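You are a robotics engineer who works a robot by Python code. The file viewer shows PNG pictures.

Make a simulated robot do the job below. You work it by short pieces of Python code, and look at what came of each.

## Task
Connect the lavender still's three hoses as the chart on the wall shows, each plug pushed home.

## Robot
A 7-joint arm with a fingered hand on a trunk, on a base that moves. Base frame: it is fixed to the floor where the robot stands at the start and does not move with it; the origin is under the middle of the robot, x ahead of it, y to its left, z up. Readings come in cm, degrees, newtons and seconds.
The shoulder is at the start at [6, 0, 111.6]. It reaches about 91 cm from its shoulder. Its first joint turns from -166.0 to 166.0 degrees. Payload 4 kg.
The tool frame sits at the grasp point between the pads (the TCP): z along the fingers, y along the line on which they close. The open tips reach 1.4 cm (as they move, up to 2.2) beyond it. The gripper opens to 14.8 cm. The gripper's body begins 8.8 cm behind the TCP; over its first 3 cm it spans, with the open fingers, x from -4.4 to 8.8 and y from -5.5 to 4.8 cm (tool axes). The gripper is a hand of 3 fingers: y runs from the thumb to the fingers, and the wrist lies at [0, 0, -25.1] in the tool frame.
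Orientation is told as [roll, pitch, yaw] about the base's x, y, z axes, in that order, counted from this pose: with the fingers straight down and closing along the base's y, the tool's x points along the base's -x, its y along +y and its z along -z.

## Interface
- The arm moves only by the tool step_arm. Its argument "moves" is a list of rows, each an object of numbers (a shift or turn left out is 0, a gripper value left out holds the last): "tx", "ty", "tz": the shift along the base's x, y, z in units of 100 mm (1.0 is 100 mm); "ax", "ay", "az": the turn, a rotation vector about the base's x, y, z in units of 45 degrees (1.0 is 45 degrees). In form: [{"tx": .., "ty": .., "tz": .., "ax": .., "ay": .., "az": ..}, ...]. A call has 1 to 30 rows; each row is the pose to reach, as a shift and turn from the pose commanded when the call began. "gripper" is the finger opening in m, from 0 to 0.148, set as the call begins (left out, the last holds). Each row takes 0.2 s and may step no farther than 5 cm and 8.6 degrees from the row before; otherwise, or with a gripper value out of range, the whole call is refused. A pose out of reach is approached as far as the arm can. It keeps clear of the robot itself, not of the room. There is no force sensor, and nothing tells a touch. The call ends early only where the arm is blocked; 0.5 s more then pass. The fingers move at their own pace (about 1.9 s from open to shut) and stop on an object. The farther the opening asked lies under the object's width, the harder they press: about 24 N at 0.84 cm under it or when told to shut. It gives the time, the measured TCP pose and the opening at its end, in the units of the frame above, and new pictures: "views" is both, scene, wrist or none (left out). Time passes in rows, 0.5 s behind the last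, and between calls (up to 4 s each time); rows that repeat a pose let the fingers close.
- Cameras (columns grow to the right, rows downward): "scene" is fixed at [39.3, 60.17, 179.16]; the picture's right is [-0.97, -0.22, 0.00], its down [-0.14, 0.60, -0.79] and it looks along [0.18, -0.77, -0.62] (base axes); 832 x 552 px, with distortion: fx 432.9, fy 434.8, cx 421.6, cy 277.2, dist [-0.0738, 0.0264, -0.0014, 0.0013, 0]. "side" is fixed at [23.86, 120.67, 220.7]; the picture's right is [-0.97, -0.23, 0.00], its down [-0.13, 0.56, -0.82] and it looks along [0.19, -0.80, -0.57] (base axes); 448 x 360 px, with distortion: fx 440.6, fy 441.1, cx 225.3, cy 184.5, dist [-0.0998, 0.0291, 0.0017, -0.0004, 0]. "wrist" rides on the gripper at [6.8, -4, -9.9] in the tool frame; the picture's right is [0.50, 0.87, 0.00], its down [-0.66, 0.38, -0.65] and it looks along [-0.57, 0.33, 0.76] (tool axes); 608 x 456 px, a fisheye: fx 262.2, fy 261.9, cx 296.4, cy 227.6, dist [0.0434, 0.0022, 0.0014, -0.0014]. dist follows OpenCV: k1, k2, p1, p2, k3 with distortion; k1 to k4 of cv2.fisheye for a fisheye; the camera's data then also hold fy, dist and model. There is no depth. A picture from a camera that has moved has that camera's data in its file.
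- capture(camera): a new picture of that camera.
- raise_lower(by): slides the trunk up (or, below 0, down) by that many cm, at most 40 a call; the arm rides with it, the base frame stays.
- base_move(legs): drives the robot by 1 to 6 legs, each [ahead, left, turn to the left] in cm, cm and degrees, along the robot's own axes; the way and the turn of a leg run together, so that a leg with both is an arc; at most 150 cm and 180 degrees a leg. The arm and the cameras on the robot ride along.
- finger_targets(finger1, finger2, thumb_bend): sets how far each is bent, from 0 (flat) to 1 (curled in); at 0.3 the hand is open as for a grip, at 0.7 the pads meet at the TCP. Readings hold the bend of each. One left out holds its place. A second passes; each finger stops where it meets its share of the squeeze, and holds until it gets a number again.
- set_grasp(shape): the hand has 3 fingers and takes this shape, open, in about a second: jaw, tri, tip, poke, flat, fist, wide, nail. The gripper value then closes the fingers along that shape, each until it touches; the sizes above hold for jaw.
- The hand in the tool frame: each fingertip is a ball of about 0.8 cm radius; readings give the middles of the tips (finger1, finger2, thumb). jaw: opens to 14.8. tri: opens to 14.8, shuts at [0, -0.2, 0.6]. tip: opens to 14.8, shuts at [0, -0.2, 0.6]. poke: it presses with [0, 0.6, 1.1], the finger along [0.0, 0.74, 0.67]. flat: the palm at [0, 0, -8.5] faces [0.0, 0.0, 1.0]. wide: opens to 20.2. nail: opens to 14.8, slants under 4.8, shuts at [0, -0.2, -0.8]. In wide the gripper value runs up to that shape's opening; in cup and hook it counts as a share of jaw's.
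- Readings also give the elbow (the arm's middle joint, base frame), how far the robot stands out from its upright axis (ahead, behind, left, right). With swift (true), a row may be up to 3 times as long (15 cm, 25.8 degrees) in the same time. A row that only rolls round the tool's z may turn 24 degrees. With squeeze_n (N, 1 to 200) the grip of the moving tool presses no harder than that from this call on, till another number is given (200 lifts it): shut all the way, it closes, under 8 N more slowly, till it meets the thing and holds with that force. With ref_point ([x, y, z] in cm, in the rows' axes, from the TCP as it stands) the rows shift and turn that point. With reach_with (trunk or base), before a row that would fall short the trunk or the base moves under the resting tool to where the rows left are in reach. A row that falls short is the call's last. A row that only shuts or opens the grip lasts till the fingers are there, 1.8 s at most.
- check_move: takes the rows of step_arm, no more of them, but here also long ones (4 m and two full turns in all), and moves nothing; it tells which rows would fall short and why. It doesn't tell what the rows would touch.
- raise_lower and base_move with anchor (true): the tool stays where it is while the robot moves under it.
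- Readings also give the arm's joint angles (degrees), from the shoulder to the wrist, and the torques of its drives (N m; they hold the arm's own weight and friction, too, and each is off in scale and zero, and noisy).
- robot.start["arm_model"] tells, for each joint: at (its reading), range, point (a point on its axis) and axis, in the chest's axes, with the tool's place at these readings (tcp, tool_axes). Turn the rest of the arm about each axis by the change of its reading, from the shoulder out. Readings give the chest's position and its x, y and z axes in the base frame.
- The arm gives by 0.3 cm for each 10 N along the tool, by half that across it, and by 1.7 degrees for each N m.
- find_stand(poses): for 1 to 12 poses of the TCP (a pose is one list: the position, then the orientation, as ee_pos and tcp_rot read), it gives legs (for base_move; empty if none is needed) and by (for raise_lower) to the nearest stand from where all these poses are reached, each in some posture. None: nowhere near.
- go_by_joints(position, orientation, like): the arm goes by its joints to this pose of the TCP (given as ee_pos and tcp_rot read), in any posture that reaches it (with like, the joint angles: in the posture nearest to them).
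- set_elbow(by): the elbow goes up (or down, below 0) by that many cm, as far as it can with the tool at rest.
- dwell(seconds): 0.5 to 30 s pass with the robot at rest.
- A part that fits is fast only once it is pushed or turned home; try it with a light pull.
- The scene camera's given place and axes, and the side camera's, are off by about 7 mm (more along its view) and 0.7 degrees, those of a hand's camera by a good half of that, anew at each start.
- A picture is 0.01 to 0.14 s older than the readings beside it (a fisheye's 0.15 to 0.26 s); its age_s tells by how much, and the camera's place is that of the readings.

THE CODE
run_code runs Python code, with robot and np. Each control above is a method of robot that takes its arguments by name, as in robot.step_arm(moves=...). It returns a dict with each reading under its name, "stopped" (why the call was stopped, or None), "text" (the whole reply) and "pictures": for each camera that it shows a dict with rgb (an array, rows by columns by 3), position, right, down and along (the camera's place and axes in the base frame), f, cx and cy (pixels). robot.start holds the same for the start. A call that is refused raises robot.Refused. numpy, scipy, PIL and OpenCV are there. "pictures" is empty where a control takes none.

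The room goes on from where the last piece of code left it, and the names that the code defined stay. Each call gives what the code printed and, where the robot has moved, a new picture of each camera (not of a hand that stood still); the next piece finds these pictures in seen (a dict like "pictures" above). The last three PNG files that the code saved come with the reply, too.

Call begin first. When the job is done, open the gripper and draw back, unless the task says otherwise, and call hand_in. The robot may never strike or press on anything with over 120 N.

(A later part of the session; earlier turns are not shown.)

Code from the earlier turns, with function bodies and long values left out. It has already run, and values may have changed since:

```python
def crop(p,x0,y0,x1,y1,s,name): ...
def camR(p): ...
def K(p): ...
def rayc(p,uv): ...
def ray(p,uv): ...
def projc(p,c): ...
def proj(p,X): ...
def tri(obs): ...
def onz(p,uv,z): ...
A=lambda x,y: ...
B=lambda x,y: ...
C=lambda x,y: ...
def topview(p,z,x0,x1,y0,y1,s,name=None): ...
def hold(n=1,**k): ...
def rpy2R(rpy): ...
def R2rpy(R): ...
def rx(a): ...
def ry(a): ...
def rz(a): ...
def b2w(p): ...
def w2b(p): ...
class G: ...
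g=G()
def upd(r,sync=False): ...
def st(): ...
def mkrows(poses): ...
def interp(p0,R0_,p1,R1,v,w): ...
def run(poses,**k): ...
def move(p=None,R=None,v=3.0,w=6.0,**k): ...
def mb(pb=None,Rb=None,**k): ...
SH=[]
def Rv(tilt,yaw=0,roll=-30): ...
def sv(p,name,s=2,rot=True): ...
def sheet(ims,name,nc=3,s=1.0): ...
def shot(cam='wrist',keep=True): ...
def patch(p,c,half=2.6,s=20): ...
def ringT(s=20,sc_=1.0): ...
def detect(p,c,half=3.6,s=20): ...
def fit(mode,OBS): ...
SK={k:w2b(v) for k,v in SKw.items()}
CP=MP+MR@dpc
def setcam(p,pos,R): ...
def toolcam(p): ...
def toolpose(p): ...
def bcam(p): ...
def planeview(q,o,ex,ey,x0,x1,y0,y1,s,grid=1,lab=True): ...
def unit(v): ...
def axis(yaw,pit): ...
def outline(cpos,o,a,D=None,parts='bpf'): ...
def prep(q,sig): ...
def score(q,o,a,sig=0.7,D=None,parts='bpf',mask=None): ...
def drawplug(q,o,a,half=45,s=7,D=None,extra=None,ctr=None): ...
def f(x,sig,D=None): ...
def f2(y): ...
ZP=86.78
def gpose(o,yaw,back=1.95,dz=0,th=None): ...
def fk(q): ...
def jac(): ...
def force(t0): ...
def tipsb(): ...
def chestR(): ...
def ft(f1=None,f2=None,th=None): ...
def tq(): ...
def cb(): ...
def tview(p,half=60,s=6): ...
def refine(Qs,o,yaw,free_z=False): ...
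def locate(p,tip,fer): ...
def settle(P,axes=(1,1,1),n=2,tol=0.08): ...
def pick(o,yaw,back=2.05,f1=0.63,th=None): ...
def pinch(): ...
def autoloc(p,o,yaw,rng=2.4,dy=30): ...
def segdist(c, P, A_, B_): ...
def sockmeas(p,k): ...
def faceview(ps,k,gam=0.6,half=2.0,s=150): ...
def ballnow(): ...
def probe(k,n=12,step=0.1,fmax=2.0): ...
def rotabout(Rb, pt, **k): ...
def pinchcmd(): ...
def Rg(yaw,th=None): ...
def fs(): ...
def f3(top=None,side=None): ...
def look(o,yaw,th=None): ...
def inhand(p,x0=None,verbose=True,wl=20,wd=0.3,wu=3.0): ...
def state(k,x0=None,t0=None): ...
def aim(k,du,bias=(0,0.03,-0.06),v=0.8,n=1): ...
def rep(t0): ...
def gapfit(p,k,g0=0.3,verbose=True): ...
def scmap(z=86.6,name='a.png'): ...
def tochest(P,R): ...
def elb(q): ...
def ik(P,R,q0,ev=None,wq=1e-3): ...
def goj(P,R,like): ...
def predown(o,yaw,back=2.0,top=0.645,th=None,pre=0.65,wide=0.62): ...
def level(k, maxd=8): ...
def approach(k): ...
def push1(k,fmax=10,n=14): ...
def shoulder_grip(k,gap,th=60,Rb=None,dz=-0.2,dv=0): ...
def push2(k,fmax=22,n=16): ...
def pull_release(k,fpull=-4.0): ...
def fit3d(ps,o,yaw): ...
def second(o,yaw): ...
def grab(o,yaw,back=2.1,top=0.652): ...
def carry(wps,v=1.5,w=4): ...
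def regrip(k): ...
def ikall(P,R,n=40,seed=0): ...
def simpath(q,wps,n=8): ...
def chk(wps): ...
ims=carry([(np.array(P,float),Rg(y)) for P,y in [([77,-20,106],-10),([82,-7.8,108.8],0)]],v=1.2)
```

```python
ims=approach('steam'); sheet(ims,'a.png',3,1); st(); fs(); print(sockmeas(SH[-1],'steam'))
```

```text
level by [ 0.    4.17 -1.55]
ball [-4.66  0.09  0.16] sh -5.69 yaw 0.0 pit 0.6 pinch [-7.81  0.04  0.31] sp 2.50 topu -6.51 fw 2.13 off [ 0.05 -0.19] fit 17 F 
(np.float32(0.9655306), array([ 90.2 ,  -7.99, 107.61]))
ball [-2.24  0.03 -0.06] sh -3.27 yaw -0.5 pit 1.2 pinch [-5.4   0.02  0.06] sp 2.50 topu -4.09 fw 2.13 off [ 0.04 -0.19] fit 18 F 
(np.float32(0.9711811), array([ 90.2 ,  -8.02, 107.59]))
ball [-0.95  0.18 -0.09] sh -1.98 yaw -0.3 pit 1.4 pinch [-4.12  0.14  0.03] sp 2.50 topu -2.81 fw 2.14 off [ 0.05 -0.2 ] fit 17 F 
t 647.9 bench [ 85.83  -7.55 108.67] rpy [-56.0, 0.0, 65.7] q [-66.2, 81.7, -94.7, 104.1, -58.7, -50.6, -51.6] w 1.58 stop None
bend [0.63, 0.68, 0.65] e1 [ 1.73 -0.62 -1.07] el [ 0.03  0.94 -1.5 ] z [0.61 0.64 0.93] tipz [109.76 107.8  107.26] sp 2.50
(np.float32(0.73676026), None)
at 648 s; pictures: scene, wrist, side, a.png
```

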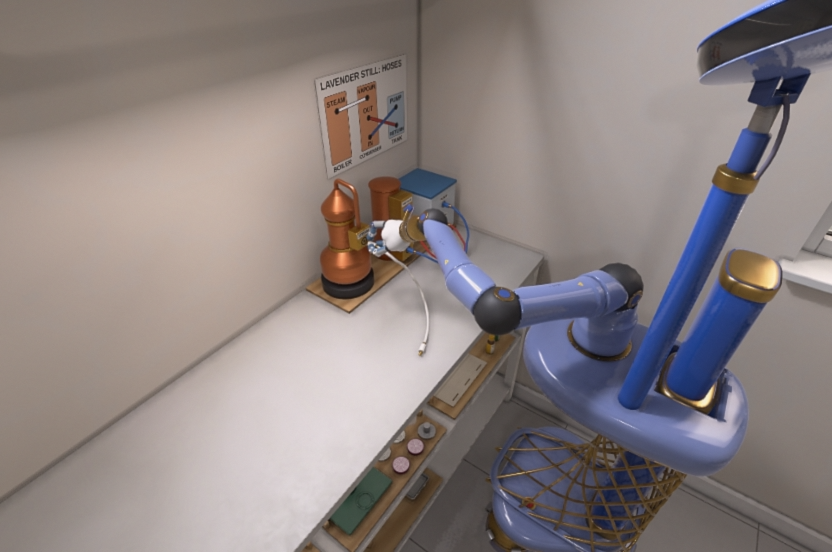

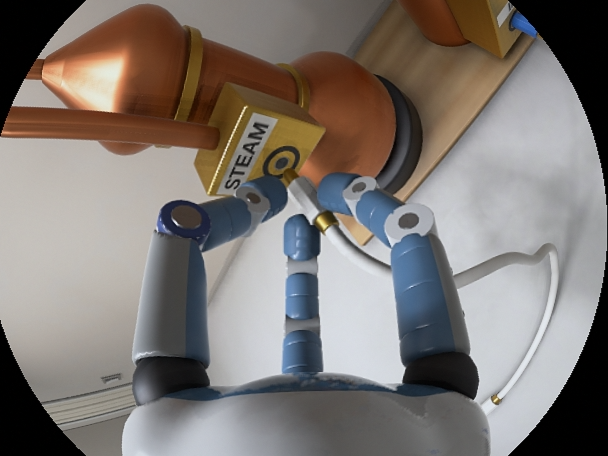

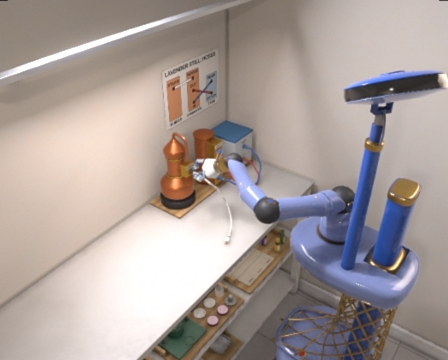

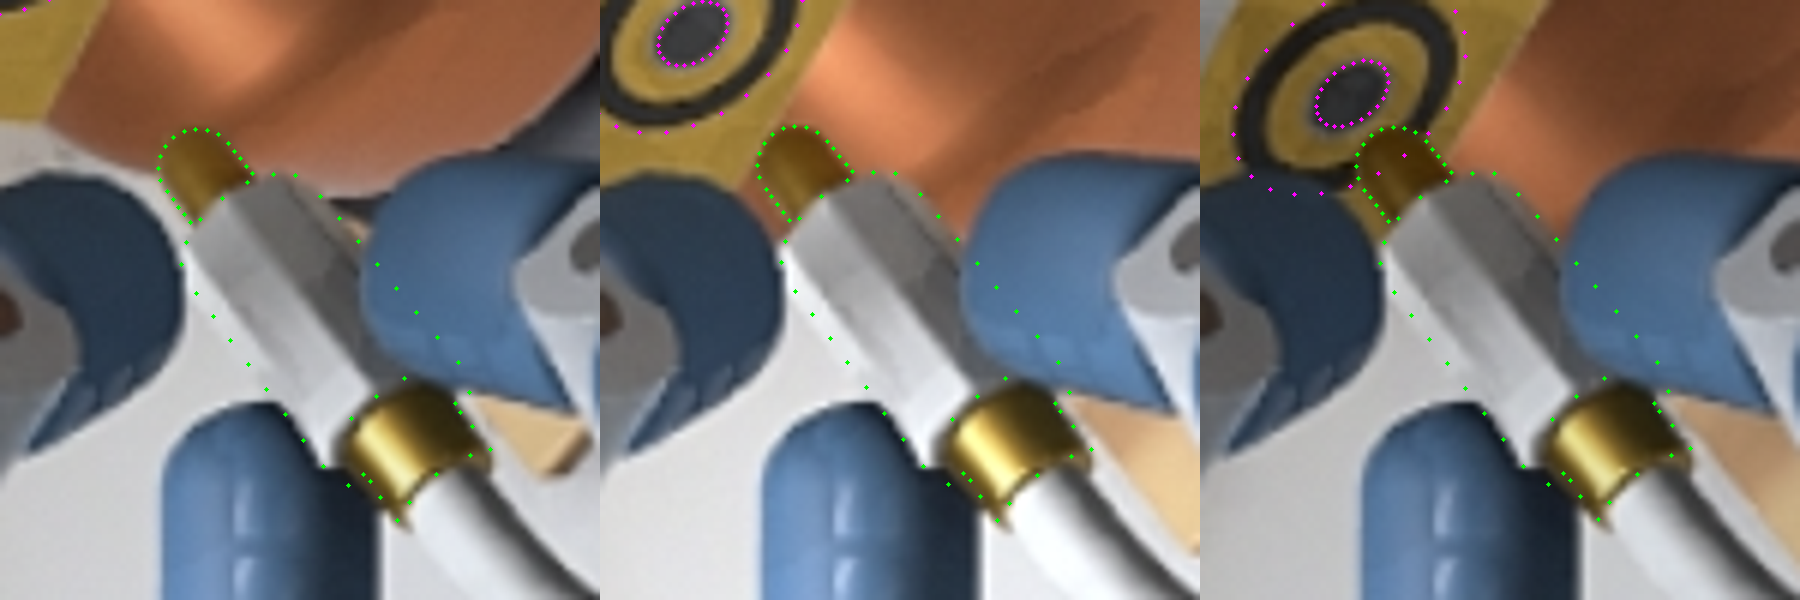

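```python
mb(cb()+[-0.1,-0.13,0.06]); im0=state('steam',g.x)
ims=push1('steam',fmax=9); sheet(ims,'a.png',5,0.6); im=gapfit(shot(),'steam'); sheet([im0,im],'b.png',2,1); st(); fs()
```

```text
ball [-1.14 -0.09  0.06] sh -2.17 yaw -0.0 pit 1.3 pinch [-4.3  -0.13  0.18] sp 2.50 topu -3.00 fw 2.13 off [ 0.05 -0.19] fit 18 F 
cmd [ 86.19  -7.9  108.89] pinch [-3.72 -0.22  0.14] topu -2.42 F [-0.48 -0.07  0.4 ] sp 2.50 e1 [-1.07 -0.62] el [-1.5   0.94] z [0.93 0.64]
cmd [ 86.39  -7.9  108.89] pinch [-3.52 -0.25  0.22] topu -2.21 F [0.4  0.1  0.56] sp 2.50 e1 [-1.07 -0.62] el [-1.5   0.94] z [0.93 0.64]
cmd [ 86.59  -7.9  108.89] pinch [-3.36 -0.28  0.16] topu -2.05 F [-1.76 -0.21  1.05] sp 2.50 e1 [-1.07 -0.62] el [-1.5   0.94] z [0.93 0.64]
cmd [ 86.79  -7.9  108.89] pinch [-3.09 -0.21  0.1 ] topu -1.79 F [-0.43 -0.38  1.06] sp 2.50 e1 [-1.07 -0.62] el [-1.5   0.94] z [0.93 0.64]
cmd [ 86.99  -7.9  108.89] pinch [-3.03 -0.11  0.14] topu -1.68 F [ 2.34 -0.11  1.17] sp 2.42 e1 [-1.13 -0.67] el [-1.46  0.89] z [0.93 0.61]
cmd [ 87.19  -7.9  108.91] pinch [-2.91 -0.14  0.23] topu -1.56 F [ 3.53 -0.01  0.88] sp 2.42 e1 [-1.13 -0.67] el [-1.46  0.89] z [0.93 0.61]
cmd [ 87.39  -7.9  108.93] pinch [-2.69 -0.28  0.27] topu -1.34 F [ 3.91 -0.94 -0.06] sp 2.50 e1 [-1.06 -0.67] el [-1.57  0.89] z [0.87 0.61]
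cmd [ 87.59  -7.9  108.95] pinch [-2.57 -0.24  0.19] topu -1.20 F [ 5.61 -0.27  1.25] sp 2.50 e1 [-1.23 -0.67] el [-1.52  0.89] z [0.97 0.61]
cmd [ 87.79  -7.9  108.97] pinch [-2.51 -0.13  0.03] topu -1.12 F [ 7.63 -0.57  0.8 ] sp 2.51 e1 [-1.23 -0.82] el [-1.52  0.93] z [0.97 0.64]
cmd [ 87.99  -7.9  108.99] pinch [-2.48 -0.13  0.23] topu -0.99 F [ 9.69 -0.91  1.03] sp 2.41 e1 [-1.29 -0.95] el [-1.45  0.92] z [0.91 0.6 ]
steam gap 0.45 yaw,pit [2.61 0.32] ring off [0.04 0.03] n 25 score 22.3
t 655.3 bench [ 87.63  -7.86 109.05] rpy [-55.8, 0.1, 65.8] q [-62.9, 81.6, -94.7, 99.2, -60.2, -50.4, -49.3] w 1.89 stop None
bend [0.62, 0.68, 0.65] e1 [ 1.73 -0.95 -1.29] el [ 0.03  0.92 -1.45] z [0.61 0.6  0.91] tipz [110.14 107.93 107.47] sp 2.41
at 655 s; pictures: scene, wrist, side, a.png, b.png
```

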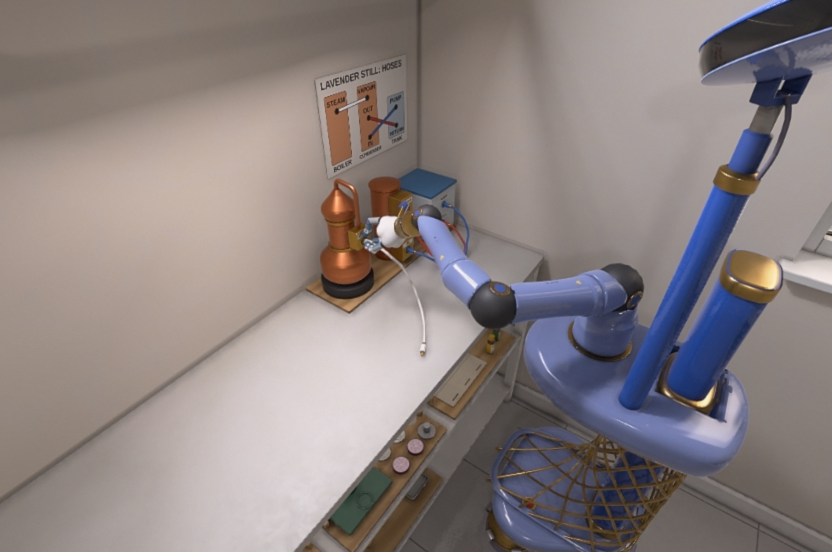

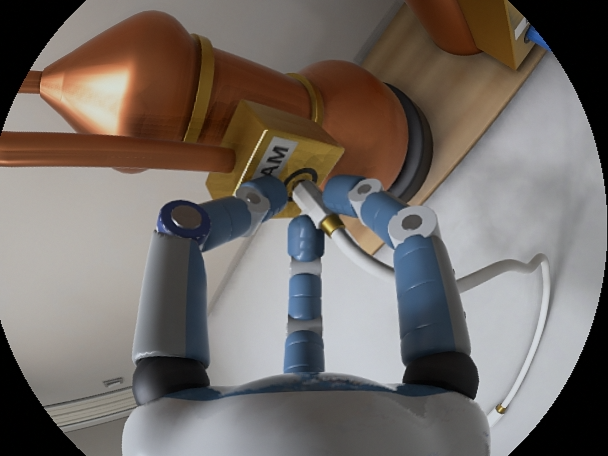

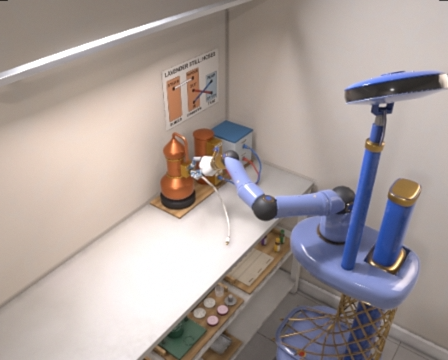

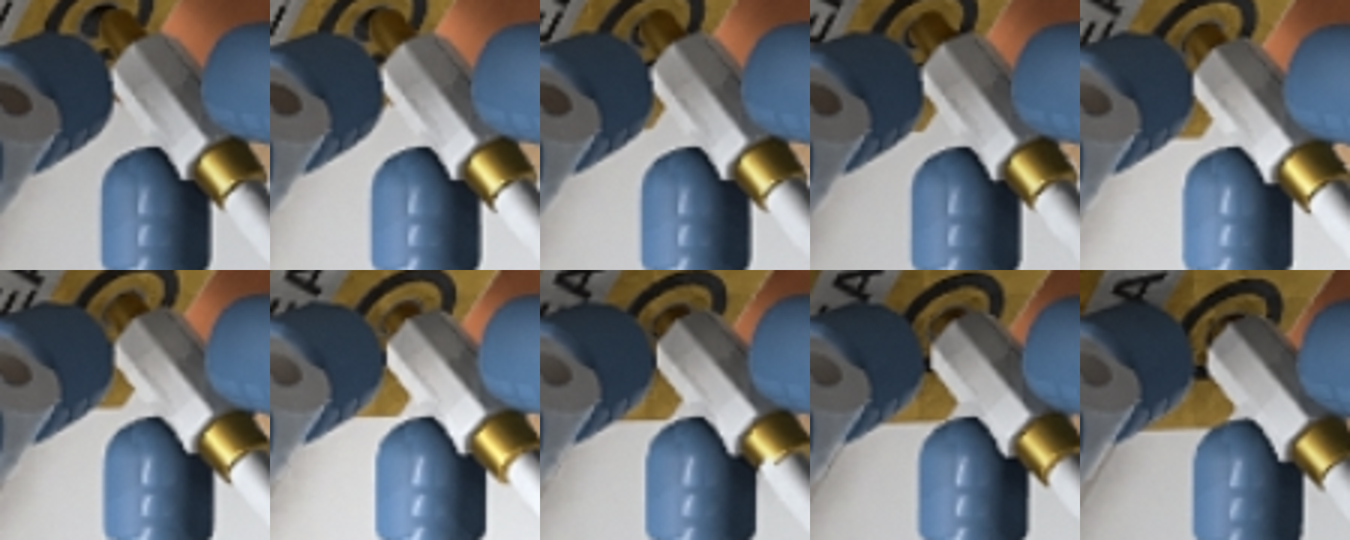

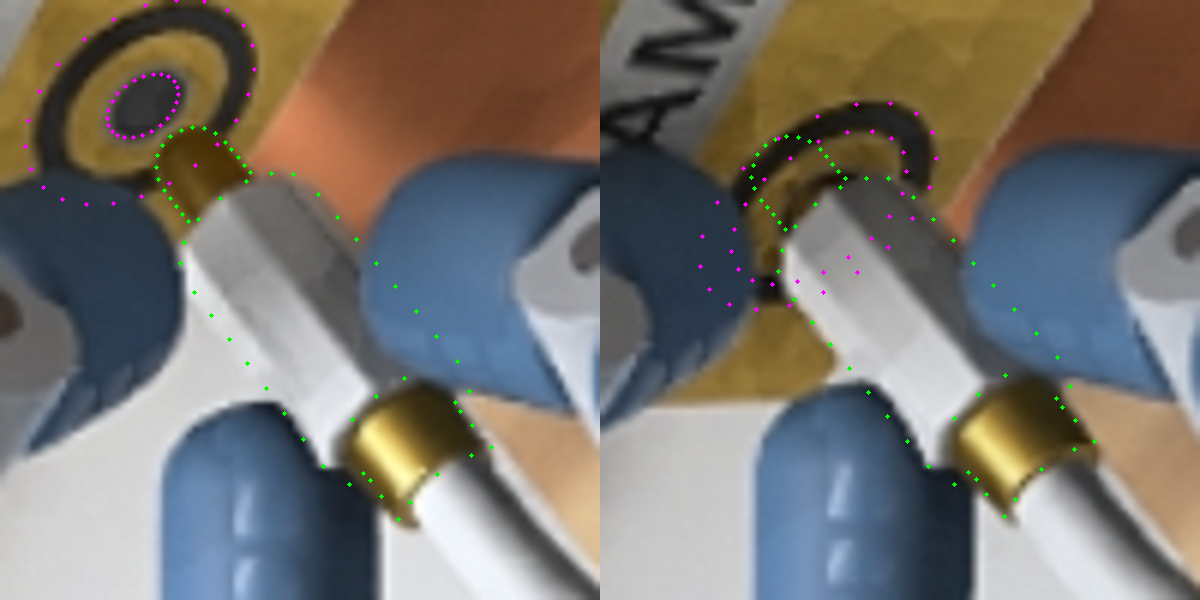

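```python
ims=[regrip('steam')]; fs()
if g.gap<0.75:
    shoulder_grip('steam',g.gap,dz=-0.2); upd(hold(1)); ims.append(gapfit(shot(),'steam')); print(tipsb()-SK['steam'])
sheet(ims,'a.png',2,1); st()
```

```text
steam gap 0.53 yaw,pit [-1.07  1.63] ring off [-0.03 -0.02] n 23 score 19.9
bend [0.62, 0.62, 0.65] e1 [ 1.73 -1.16 -1.07] el [ 0.03  2.03 -2.03] z [0.61 0.6  0.66] tipz [109.98 107.59 107.64] sp 4.06
bend [0.68, 0.68, 0.65] e1 [ 1.73 -0.42 -0.34] el [ 0.03  0.92 -1.16] z [0.61 0.71 0.74] tipz [109.44 107.52 107.59] sp 2.08
steam gap 0.39 yaw,pit [1.16 1.04] ring off [ 0.07 -0.06] n 36 score 19.7
[[-4.06 -1.2   0.01]
 [-4.18  1.   -0.05]
 [-3.13  0.    1.86]]
t 661.0 bench [ 85.67  -8.04 108.25] rpy [-59.9, 0.3, 67.1] q [-66.6, 84.4, -94.3, 107.3, -49.5, -50.9, -58.1] w 0.82 stop None
at 661 s; pictures: scene, wrist, side, a.png
```

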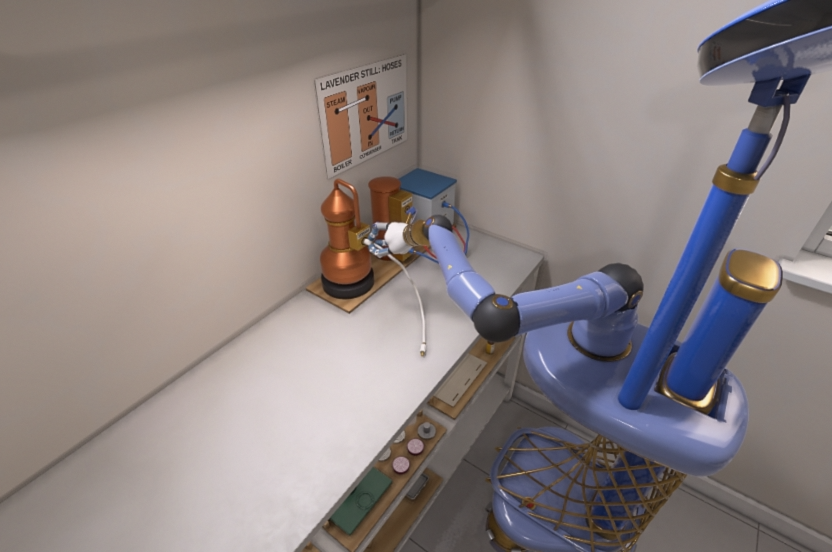

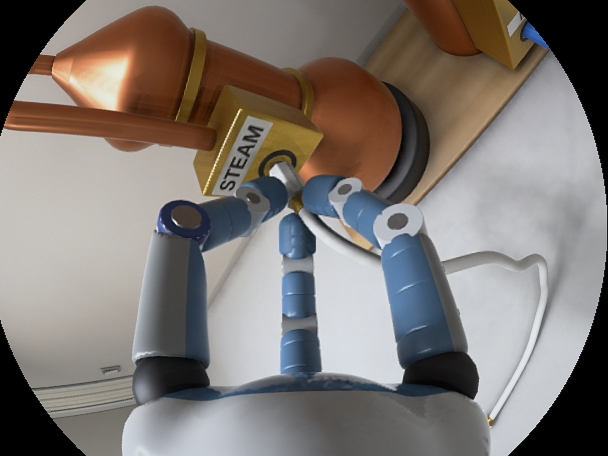

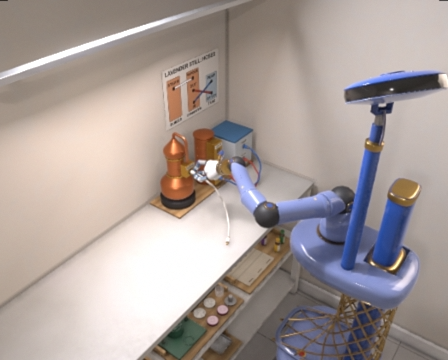

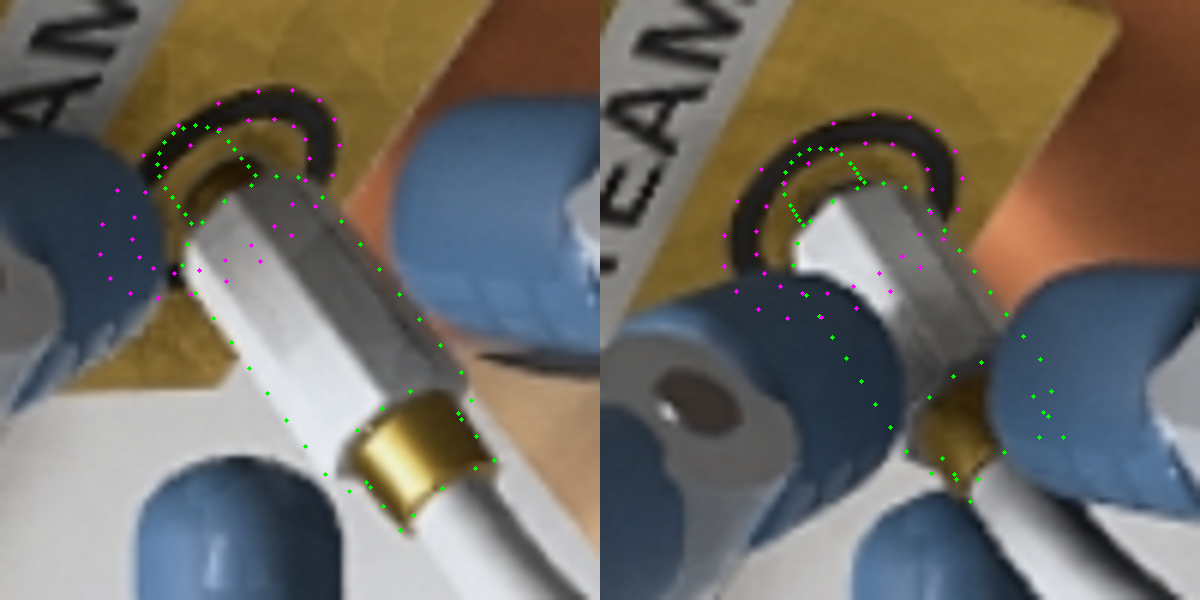

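```python
ims=push2('steam',fmax=19); sheet(ims,'a.png',5,0.5); st(); fs()
```

```text
cmd [ 86.12  -8.   108.41] pinch [-3.91 -0.01  0.09] topu -2.89 F [8.98 0.06 1.11] sp 2.11 e1 [-0.48 -0.44] el [-1.07  1.04] z [0.75 0.66]
steam gap 0.41 yaw,pit [ 1.15 -0.17] ring off [0.08 0.1 ] n 36 score 19.5
cmd [ 86.32  -8.   108.41] pinch [-3.78 -0.05 -0.17] topu -2.57 F [ 9.25  0.05 -1.13] sp 2.12 e1 [-0.8  -0.87] el [-1.08  1.04] z [0.7  0.71]
steam gap 0.39 yaw,pit [2.15 3.46] ring off [-0.    0.07] n 32 score 18.6
cmd [ 86.52  -8.   108.41] pinch [-3.76 -0.   -0.01] topu -2.53 F [11.54  0.02 -0.19] sp 2.27 e1 [-0.73 -0.59] el [-1.11  1.15] z [0.52 0.64]
steam gap 0.41 yaw,pit [2.71 1.7 ] ring off [0.01 0.01] n 32 score 19.9
cmd [ 86.72  -8.   108.41] pinch [-3.65 -0.1  -0.06] topu -2.50 F [11.99 -0.47 -0.5 ] sp 2.28 e1 [-0.69 -0.79] el [-1.17  1.11] z [0.74 0.71]
steam gap 0.36 yaw,pit [-1.15  1.85] ring off [ 0.09 -0.08] n 31 score 18.0
cmd [ 86.92  -8.   108.41] pinch [-3.36  0.05 -0.03] topu -2.12 F [10.06  0.65 -1.57] sp 2.19 e1 [-0.75 -0.78] el [-1.1   1.09] z [0.62 0.63]
steam gap 0.32 yaw,pit [1.13 3.47] ring off [0.04 0.04] n 29 score 19.3
cmd [ 87.12  -8.   108.41] pinch [-3.27 -0.08 -0.08] topu -2.07 F [15.97 -1.12 -0.15] sp 2.23 e1 [-0.73 -0.73] el [-1.23  1.  ] z [0.68 0.66]
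steam gap 0.35 yaw,pit [2.53 3.28] ring off [-0.03 -0.01] n 29 score 20.9
cmd [ 87.32  -8.   108.41] pinch [-2.96 -0.11  0.01] topu -1.76 F [15.16 -1.58 -0.46] sp 2.16 e1 [-0.78 -0.73] el [-1.16  1.  ] z [0.7  0.66]
steam gap 0.03 yaw,pit [1.99 3.39] ring off [-0.02  0.13] n 26 score 19.9
cmd [ 87.52  -8.   108.41] pinch [-2.84 -0.07 -0.06] topu -1.67 F [17.03 -1.35  0.12] sp 2.28 e1 [-0.78 -0.7 ] el [-1.16  1.12] z [0.7 0.7]
steam gap -0.06 yaw,pit [1.3  1.62] ring off [ 0.02 -0.03] n 26 score 19.8
cmd [ 87.72  -8.   108.41] pinch [-2.87  0.06  0.2 ] topu -1.71 F [24.6  -0.53  5.51] sp 2.25 e1 [-0.54 -0.48] el [-1.03  1.22] z [0.63 0.56]
steam gap -0.13 yaw,pit [-0.6  1.8] ring off [0.09 0.13] n 26 score 19.8
t 667.0 bench [ 87.02  -8.04 108.49] rpy [-59.4, 0.3, 67.2] q [-64.4, 83.8, -93.6, 103.6, -51.0, -50.0, -56.8] w 0.95 stop None
bend [0.68, 0.67, 0.65] e1 [ 1.73 -0.48 -0.54] el [ 0.03  1.22 -1.03] z [0.61 0.56 0.63] tipz [109.67 107.79 107.71] sp 2.25
at 667 s; pictures: scene, wrist, side, a.png
```

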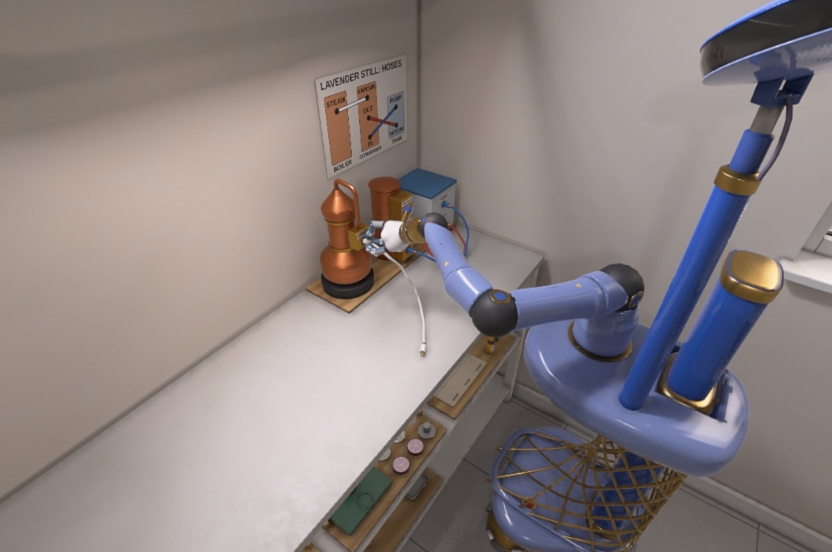

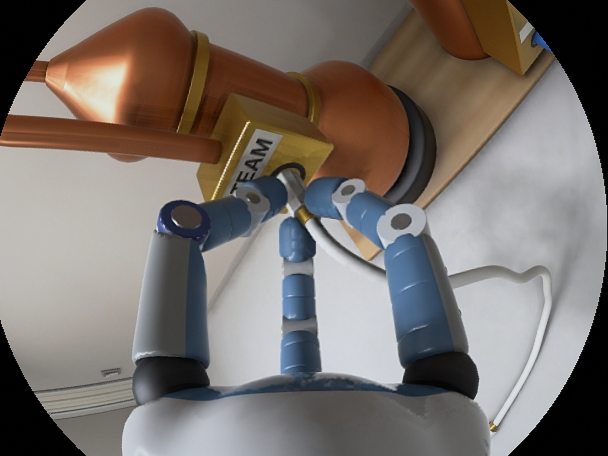

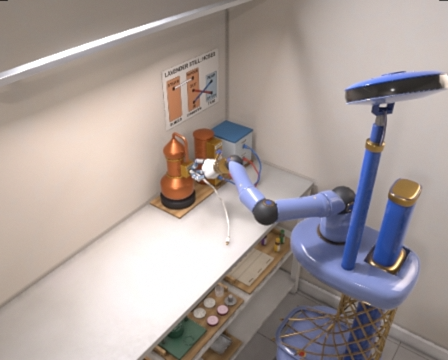

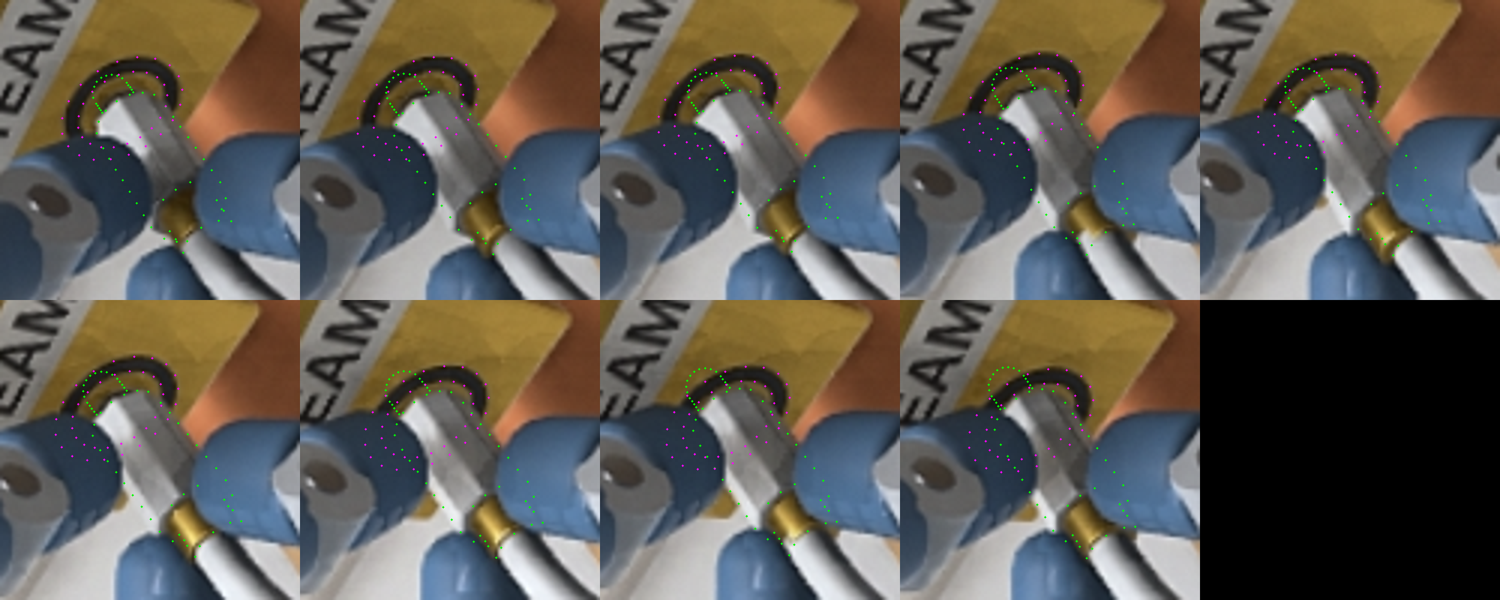

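```python
ims=pull_release('steam'); sheet(ims,'b.png',3,1); st()
mb(cb()+[-1.0,0,3.5],v=1); mb([78,-8,118],v=1.5); upd(hold(1)); st(); p=shot(); sv(p,'c.png'); scmap(name='a.png');
```

```text
pull [-4.34 -1.38 -3.86] 0
steam gap -0.00 yaw,pit [2.17 5.38] ring off [ 0.16 -0.06] n 28 score 18.4
bend [0.61, 0.62, 0.65] e1 [ 1.73 -1.14 -1.22] el [ 0.03  1.93 -1.95] z [0.61 0.68 0.57] tipz [109.51 106.98 106.99] sp 3.88
steam gap -0.00 yaw,pit [1.1  2.83] ring off [-0.01 -0.08] n 36 score 16.1
t 671.8 bench [ 85.52  -8.22 108.53] rpy [-60.0, 0.3, 67.2] q [-66.9, 84.1, -94.7, 107.8, -49.8, -51.3, -58.3] w 2.05 stop None
t 674.9 bench [ 77.88  -8.06 117.89] rpy [-60.0, 0.3, 67.2] q [-77.6, 75.6, -106.7, 118.9, -63.9, -56.8, -57.1] w 2.05 stop None
at 675 s; pictures: scene, wrist, side, b.png, c.png, a.png
```

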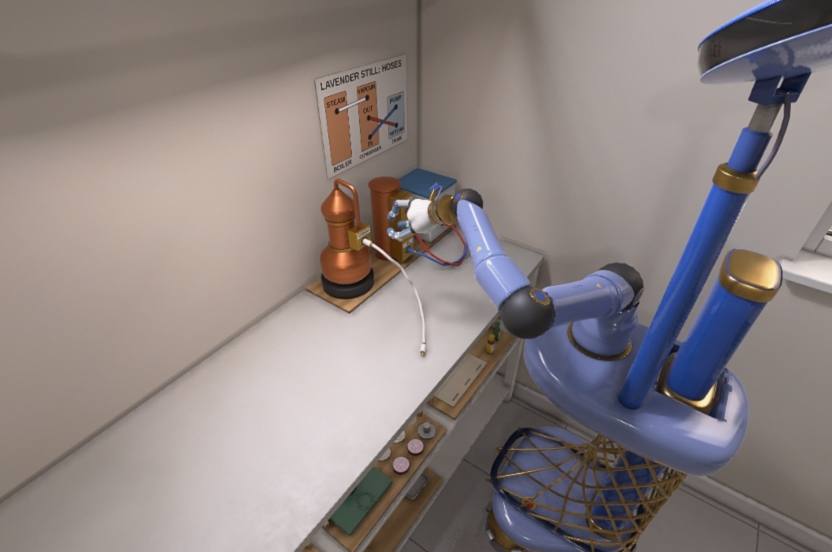

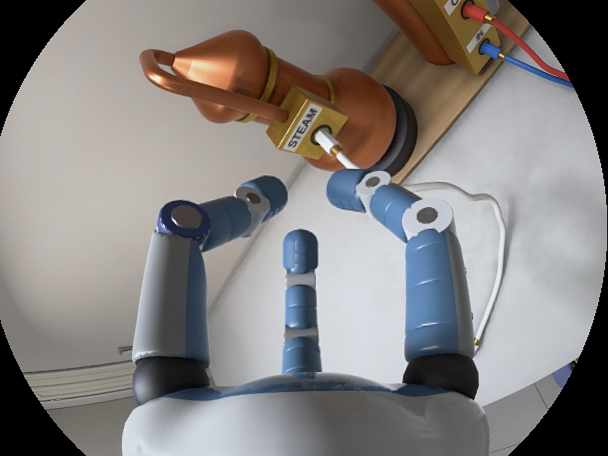

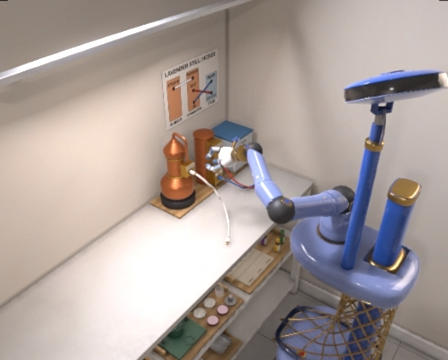

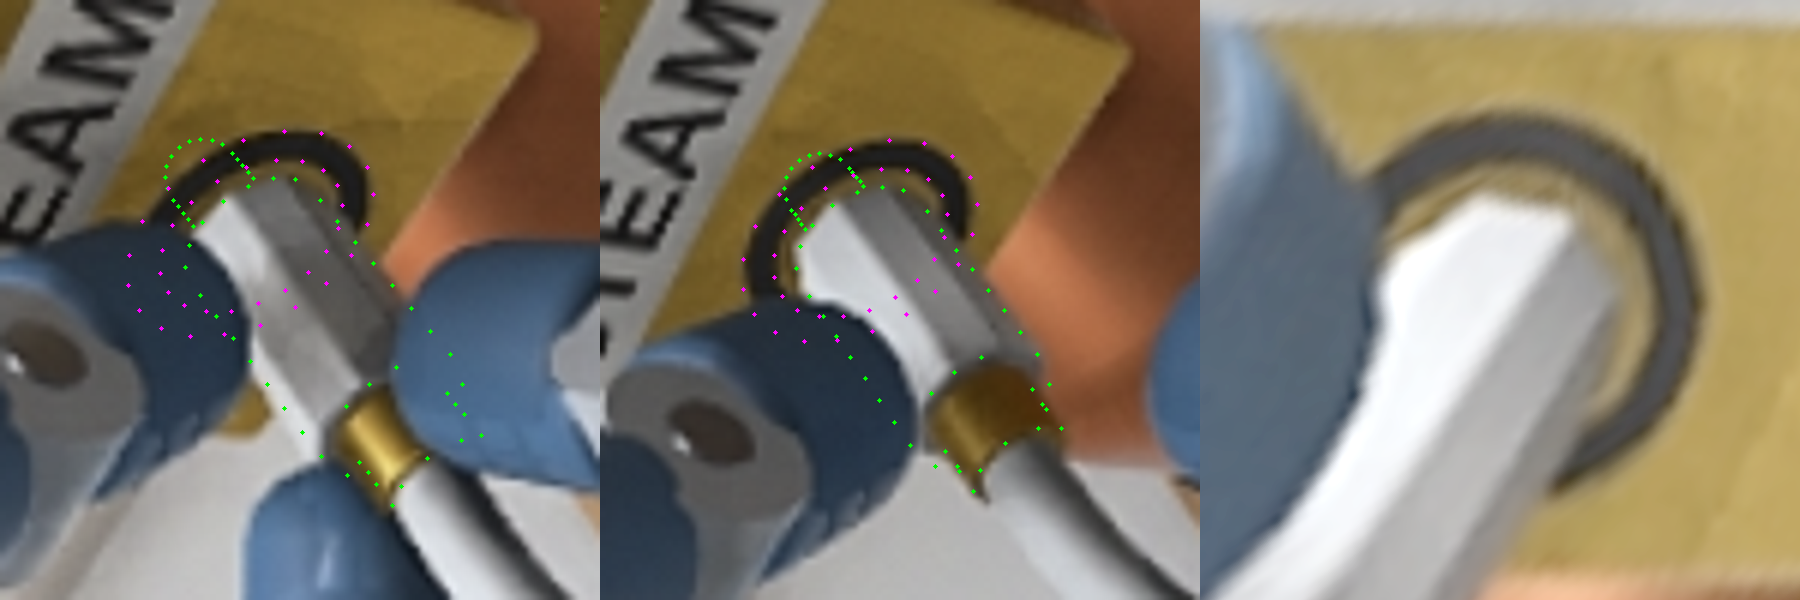

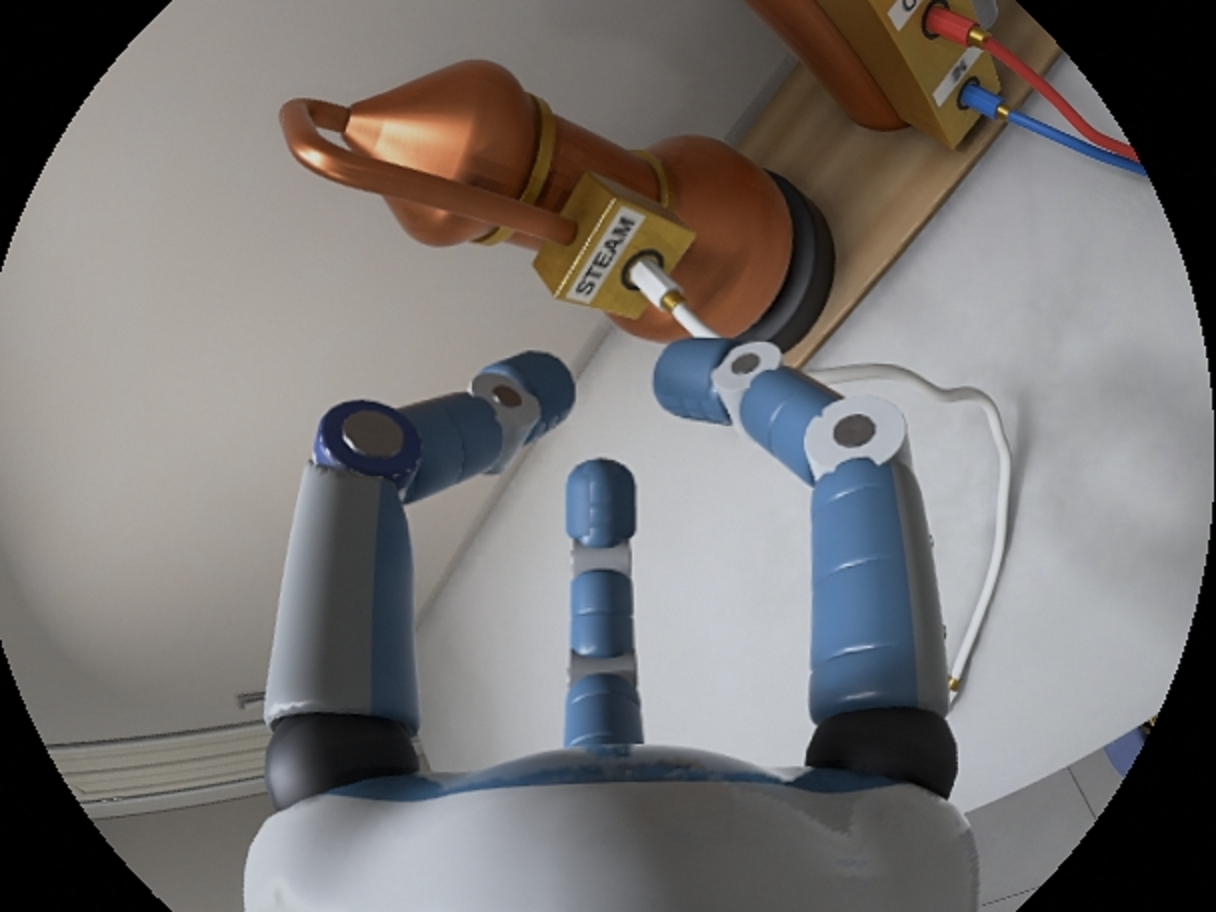

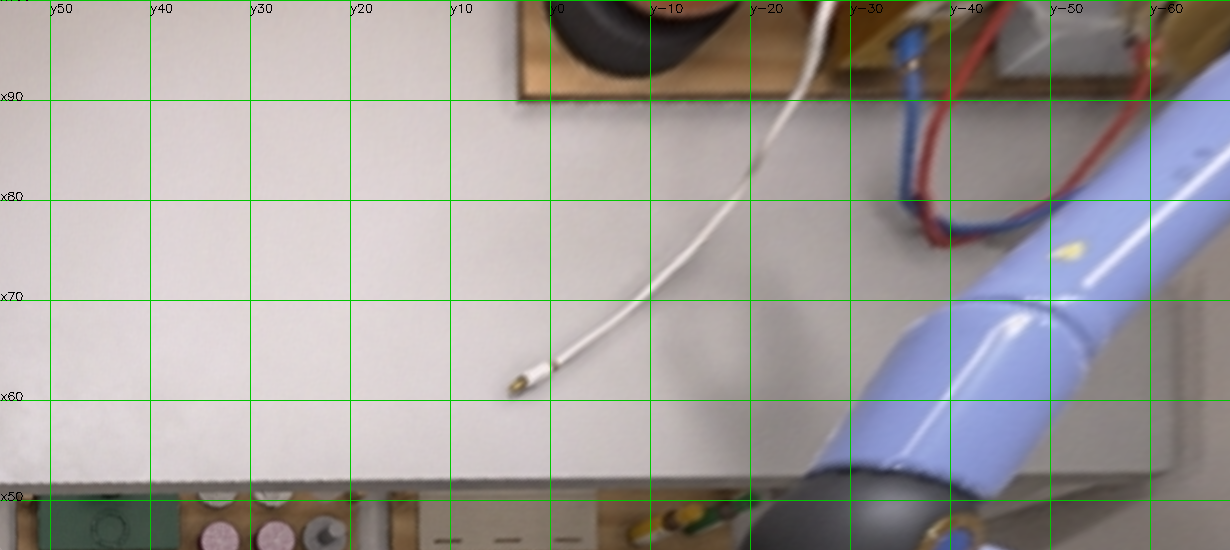

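```python
o=np.array([61.5,2.4,ZP]); yaw=121
P,R=gpose(o,yaw); sols=ikall(P,R,30)
W=[(P,yaw),(P+[0,0,8],yaw),([62,-5,100],95),([66,-18,105],50),([75,-28,109],10),([82,-29,110],0),([88,-29,110],0)]
for e,q in sols:
    if e<0.05:
        print('start',q.round(0),elb(q).round(0)); simpath(q,W); print()
print('from here'); simpath(g.r['joint angles'],[(cb(),0),([66,-4,112],50),([62,0,105],121),(P,121)])
```

```text
start [19. 72. 31. 80. 22. 68. 45.] [ 52. -27. 123.]
[62.55  0.66 95.8 ] 121 [21. 62. 33. 85. 24. 71. 49.] 0.00 [ 50. -28. 129.]
[62, -5, 100] 95 [ 39.  48.  37. 109.  40.  55.  46.] 0.00 [ 43. -34. 136.]
[66, -18, 105] 50 [ 64.  32.  43. 128.  75.  39.  36.] 0.00 [ 32. -36. 143.]
[75, -28, 109] 10 [ 54.  23.  37. 127. 134.  25.  15.] 0.00 [ 32. -30. 146.]
[82, -29, 110] 0 [ 33.  26.  23. 115. 160.  19.   4.] 0.00 [ 36. -27. 144.]
[88, -29, 110] 0 [ 28.  34.  21. 102. 162.  13.   2.] 0.00 [ 40. -28. 142.]

start [   2.   67.    4.   80. -134.  -78. -150.] [ 53. -20. 125.]
[62.55  0.66 95.8 ] 121 [   2.   56.    5.   85. -134.  -81. -145.] 0.00 [ 51. -20. 131.]
[62, -5, 100] 95 [  12.   41.    2.  109. -119.  -70. -149.] 0.00 [ 45. -24. 139.]
[66, -18, 105] 50 [  23.   25.   -4.  128.  -93.  -59. -149.] 0.00 [ 37. -26. 145.]
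[75, -28, 109] 10 [  17.   19.   -5.  127.  -55.  -36. -147.] 0.00 [ 34. -23. 146.]
[82, -29, 110] 0 [   9.   25.   -7.  115.  -38.  -24. -150.] 0.00 [ 38. -22. 145.]
[88, -29, 110] 0 [  11.   32.   -2.  102.  -42.  -18. -144.] 0.00 [ 41. -23. 142.]

start [ 39. 102.  79.  80. 142. -74. -95.] [ 48. -37. 108.]
[62.55  0.66 95.8 ] 121 [ 41.  95.  84.  85. 146. -75. -89.] 0.00 [ 48. -38. 112.]
[62, -5, 100] 95 [ 63.  89.  84. 109. 145. -52. -73.] 0.00 [ 39. -47. 116.]
[66, -18, 105] 50 [ 88.  70.  82. 128. 145. -17. -49.] 0.00 [ 25. -50. 127.]
[75, -28, 109] 10 [ 76.  36.  65. 127. 170.  16. -31.] 0.00 [ 29. -38. 142.]
[82, -29, 110] 0 [ 52.  32.  46. 115. 188.  17. -33.] 0.00 [ 35. -33. 143.]
[88, -29, 110] 0 [ 40.  37.  37. 102. 193.  12. -36.] 0.00 [ 39. -32. 141.]

start [-151.  -81. -130.   80.   -1.   65.   60.] [ 51. -33. 119.]
[62.55  0.66 95.8 ] 121 [-148.  -72. -126.   85.    3.   68.   65.] 0.00 [ 50. -33. 124.]
[62, -5, 100] 95 [-126.  -61. -121.  109.   13.   46.   67.] 0.00 [ 41. -41. 130.]
[66, -18, 105] 50 [ -96.  -54. -108.  128.   30.   16.   71.] 0.00 [ 27. -46. 134.]
[75, -28, 109] 10 [-96. -56. -98. 127.  42. -23.  85.] 0.00 [ 27. -46. 134.]
[82, -29, 110] 0 [-110.  -56. -103.  115.   47.  -32.   88.] 0.00 [ 34. -44. 134.]
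[88, -29, 110] 0 [-121.  -57. -109.  102.   53.  -28.   81.] 0.00 [ 38. -42. 133.]

start [-158.  -74. -144.   80. -164.  -67. -131.] [ 52. -29. 122.]
[62.55  0.66 95.8 ] 121 [-156.  -64. -141.   85. -161.  -70. -127.] 0.00 [ 50. -29. 128.]
[62, -5, 100] 95 [-136.  -51. -137.  109. -146.  -52. -129.] 0.00 [ 42. -36. 135.]
[66, -18, 105] 50 [-106.  -39. -124.  128. -113.  -30. -139.] 0.00 [ 30. -39. 141.]
[75, -28, 109] 10 [-120.  -25. -135.  127.  -41.  -22. -172.] 0.00 [ 31. -32. 145.]
[82, -29, 110] 0 [-143.  -27. -153.  115.  -15.  -18. -182.] 0.00 [ 36. -28. 144.]
[88, -29, 110] 0 [-149.  -34. -156.  102.  -13.  -12. -184.] 0.00 [ 40. -28. 142.]

start [10. 68. 16. 80. 36. 73. 36.] [ 53. -23. 125.]
[62.55  0.66 95.8 ] 121 [11. 58. 17. 85. 37. 76. 40.] 0.00 [ 51. -23. 131.]
[62, -5, 100] 95 [ 24.  42.  17. 109.  53.  63.  36.] 0.00 [ 44. -28. 138.]
[66, -18, 105] 50 [ 39.  25.  14. 128.  84.  52.  32.] 0.00 [ 35. -29. 145.]
[75, -28, 109] 10 [ 33.  19.  13. 127. 128.  31.  27.] 0.00 [ 33. -26. 146.]
[82, -29, 110] 0 [ 21.  25.   7. 115. 149.  21.  19.] 0.00 [ 37. -24. 145.]
[88, -29, 110] 0 [ 20.  32.   9. 102. 147.  15.  21.] 0.00 [ 41. -25. 142.]

start [ 153.  -77.  138.   80.  -98. -105. -163.] [ 52.  -6. 121.]
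[62.55  0.66 95.8 ] 121 [ 151.  -67.  134.   85. -102. -109. -160.] 0.00 [ 50.  -5. 126.]
[62, -5, 100] 95 [ 151.  -56.  128.  109.  -94. -104. -159.] 0.00 [ 48.  -7. 133.]
[66, -18, 105] 50 [ 154.  -45.  116.  128.  -78.  -93. -146.] 0.00 [ 45. -11. 138.]
[75, -28, 109] 10 [ 144.  -41.  110.  127.  -56.  -64. -122.] 0.00 [ 41.  -8. 140.]
[82, -29, 110] 0 [ 143.  -46.  112.  115.  -51.  -49. -109.] 0.00 [ 43.  -6. 138.]
[88, -29, 110] 0 [ 149.  -51.  117.  102.  -54.  -45. -101.] 0.00 [ 46.  -8. 136.]

start [153. -77. 138.  80.  82. 105.  17.] [ 52.  -6. 121.]
[62.55  0.66 95.8 ] 121 [150. -67. 134.  85.  79. 109.  20.] 0.00 [ 50.  -5. 126.]
[62, -5, 100] 95 [151. -56. 127. 109.  86. 104.  21.] 0.00 [ 48.  -7. 133.]
[66, -18, 105] 50 [154. -45. 116. 128. 102.  94.  34.] 0.00 [ 45. -11. 138.]
[75, -28, 109] 10 [144. -42. 109. 127. 125.  64.  59.] 0.00 [ 42.  -8. 140.]
[82, -29, 110] 0 [143. -46. 112. 115. 129.  49.  71.] 0.00 [ 43.  -6. 138.]
[88, -29, 110] 0 [149. -51. 116. 102. 126.  45.  79.] 0.00 [ 46.  -7. 136.]

from here
[66, -4, 112] 50 [ -65.   67.  -97.  134.  -58. -108. -114.] 0.00 [ 37.   8. 129.]
[62, 0, 105] 121 [ -43.   82.  -85.   88.  -77. -142. -156.] 0.00 [ 48.   1. 120.]
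[62.55  0.66 87.8 ] 121 [ -40.   97.  -73.   80.  -67. -129. -159.] 0.00 [ 49.  -0. 111.]
at 675 s; pictures: none, as the robot has not moved
```

```python
qs=g.sq; qw=bcam(p)
S=np.array([(372,243),(385,253),(402,267),(408,277),(413,287),(418,298),(421,310),(424,330),(423,343)],float)
Wp=np.array([(338,150),(355,168),(385,181),(405,186),(445,185),(470,197),(494,200),(502,218),(504,235),(500,270),(488,310),(477,342)],float)
Wd=np.vstack([np.linspace(a,b,20) for a,b in zip(Wp[:-1],Wp[1:])])
H=[]
for s in S:
    d1=ray(qs,s); best=None
    for w in Wd:
        d2=ray(qw,w); t,*_=np.linalg.lstsq(np.c_[d1,-d2],qw['position']-qs['position'],rcond=None)
        a=qs['position']+d1*t[0]; b=qw['position']+d2*t[1]; e=np.linalg.norm(a-b)
        if best is None or e<best[0]: best=(e,b,w)
    H.append(best[1]); print(s,best[2].round(0),best[1].round(1),'%.2f'%best[0])
H=np.array(H)
for yaw_ in (121,):
    P,R=gpose(o,yaw_); print('hose in tool frame'); print(((H-P)@R).round(1)); print('up in tool',R.T@[0,0,1], 'cam',CP)
```

```text
[372. 243.] [338. 150.] [ 87.5  -8.1 107.1] 0.70
[385. 253.] [372. 176.] [ 83.5  -8.4 105.5] 0.02
[402. 267.] [441. 185.] [ 79.8 -11.7 100. ] 0.03
[408. 277.] [465. 194.] [ 78.2 -12.6  96.3] 0.05
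[413. 287.] [483. 199.] [ 77.2 -13.5  92.2] 0.06
[418. 298.] [498. 209.] [ 75.5 -14.   88.1] 0.03
[421. 310.] [503. 226.] [ 73.5 -12.8  84.9] 0.01
[424. 330.] [500. 266.] [69.2 -8.5 81.9] 0.03
[423. 343.] [500. 266.] [69.  -7.7 76.8] 0.01
hose in tool frame
[[ 16.9  -6.5 -27.3]
 [ 13.3  -6.1 -25. ]
 [  8.4  -0.8 -23. ]
 [  6.6   2.3 -21.1]
 [  5.3   6.1 -19.3]
 [  3.6   9.4 -16.8]
 [  2.5  11.1 -13.4]
 [  1.   10.7  -6.8]
 [  1.2  14.8  -3.6]]
up in tool [-0.   -0.87 -0.5 ] cam [  7.03  -4.27 -10.4 ]
at 675 s; pictures: none, as the robot has not moved
```

```python
mb([66,-8,120],Rg(0),v=2.5); st()
P=np.array([59,-2,114.]); R=Rg(95)
q,e=ik(P,R,[55,60,65,100,10,50,70],ev=-42); print(q,e,elb(q))
try:
    goj(P,R,q)
except robot.Refused as e: print(e)
```

```text
t 676.4 bench [ 65.98  -8.23 119.9 ] rpy [-60.0, 0.3, 67.2] q [-94.9, 75.9, -120.3, 137.5, -73.7, -60.9, -59.0] w 2.05 stop None
[ 65.02  53.64  83.63 114.27   8.52  49.57  89.92] 0.00018180754982631973 [ 35.43 -41.95 135.21]
t 683.5 bench [ 59.13  -2.04 114.15] rpy [-60.0, 0.0, 162.0] q [64.8, 51.8, 82.4, 114.1, 11.3, 50.0, 87.6] w 2.04 stop None
[ 35.15 -41.46 136.21]
at 684 s; pictures: scene, wrist, side
```

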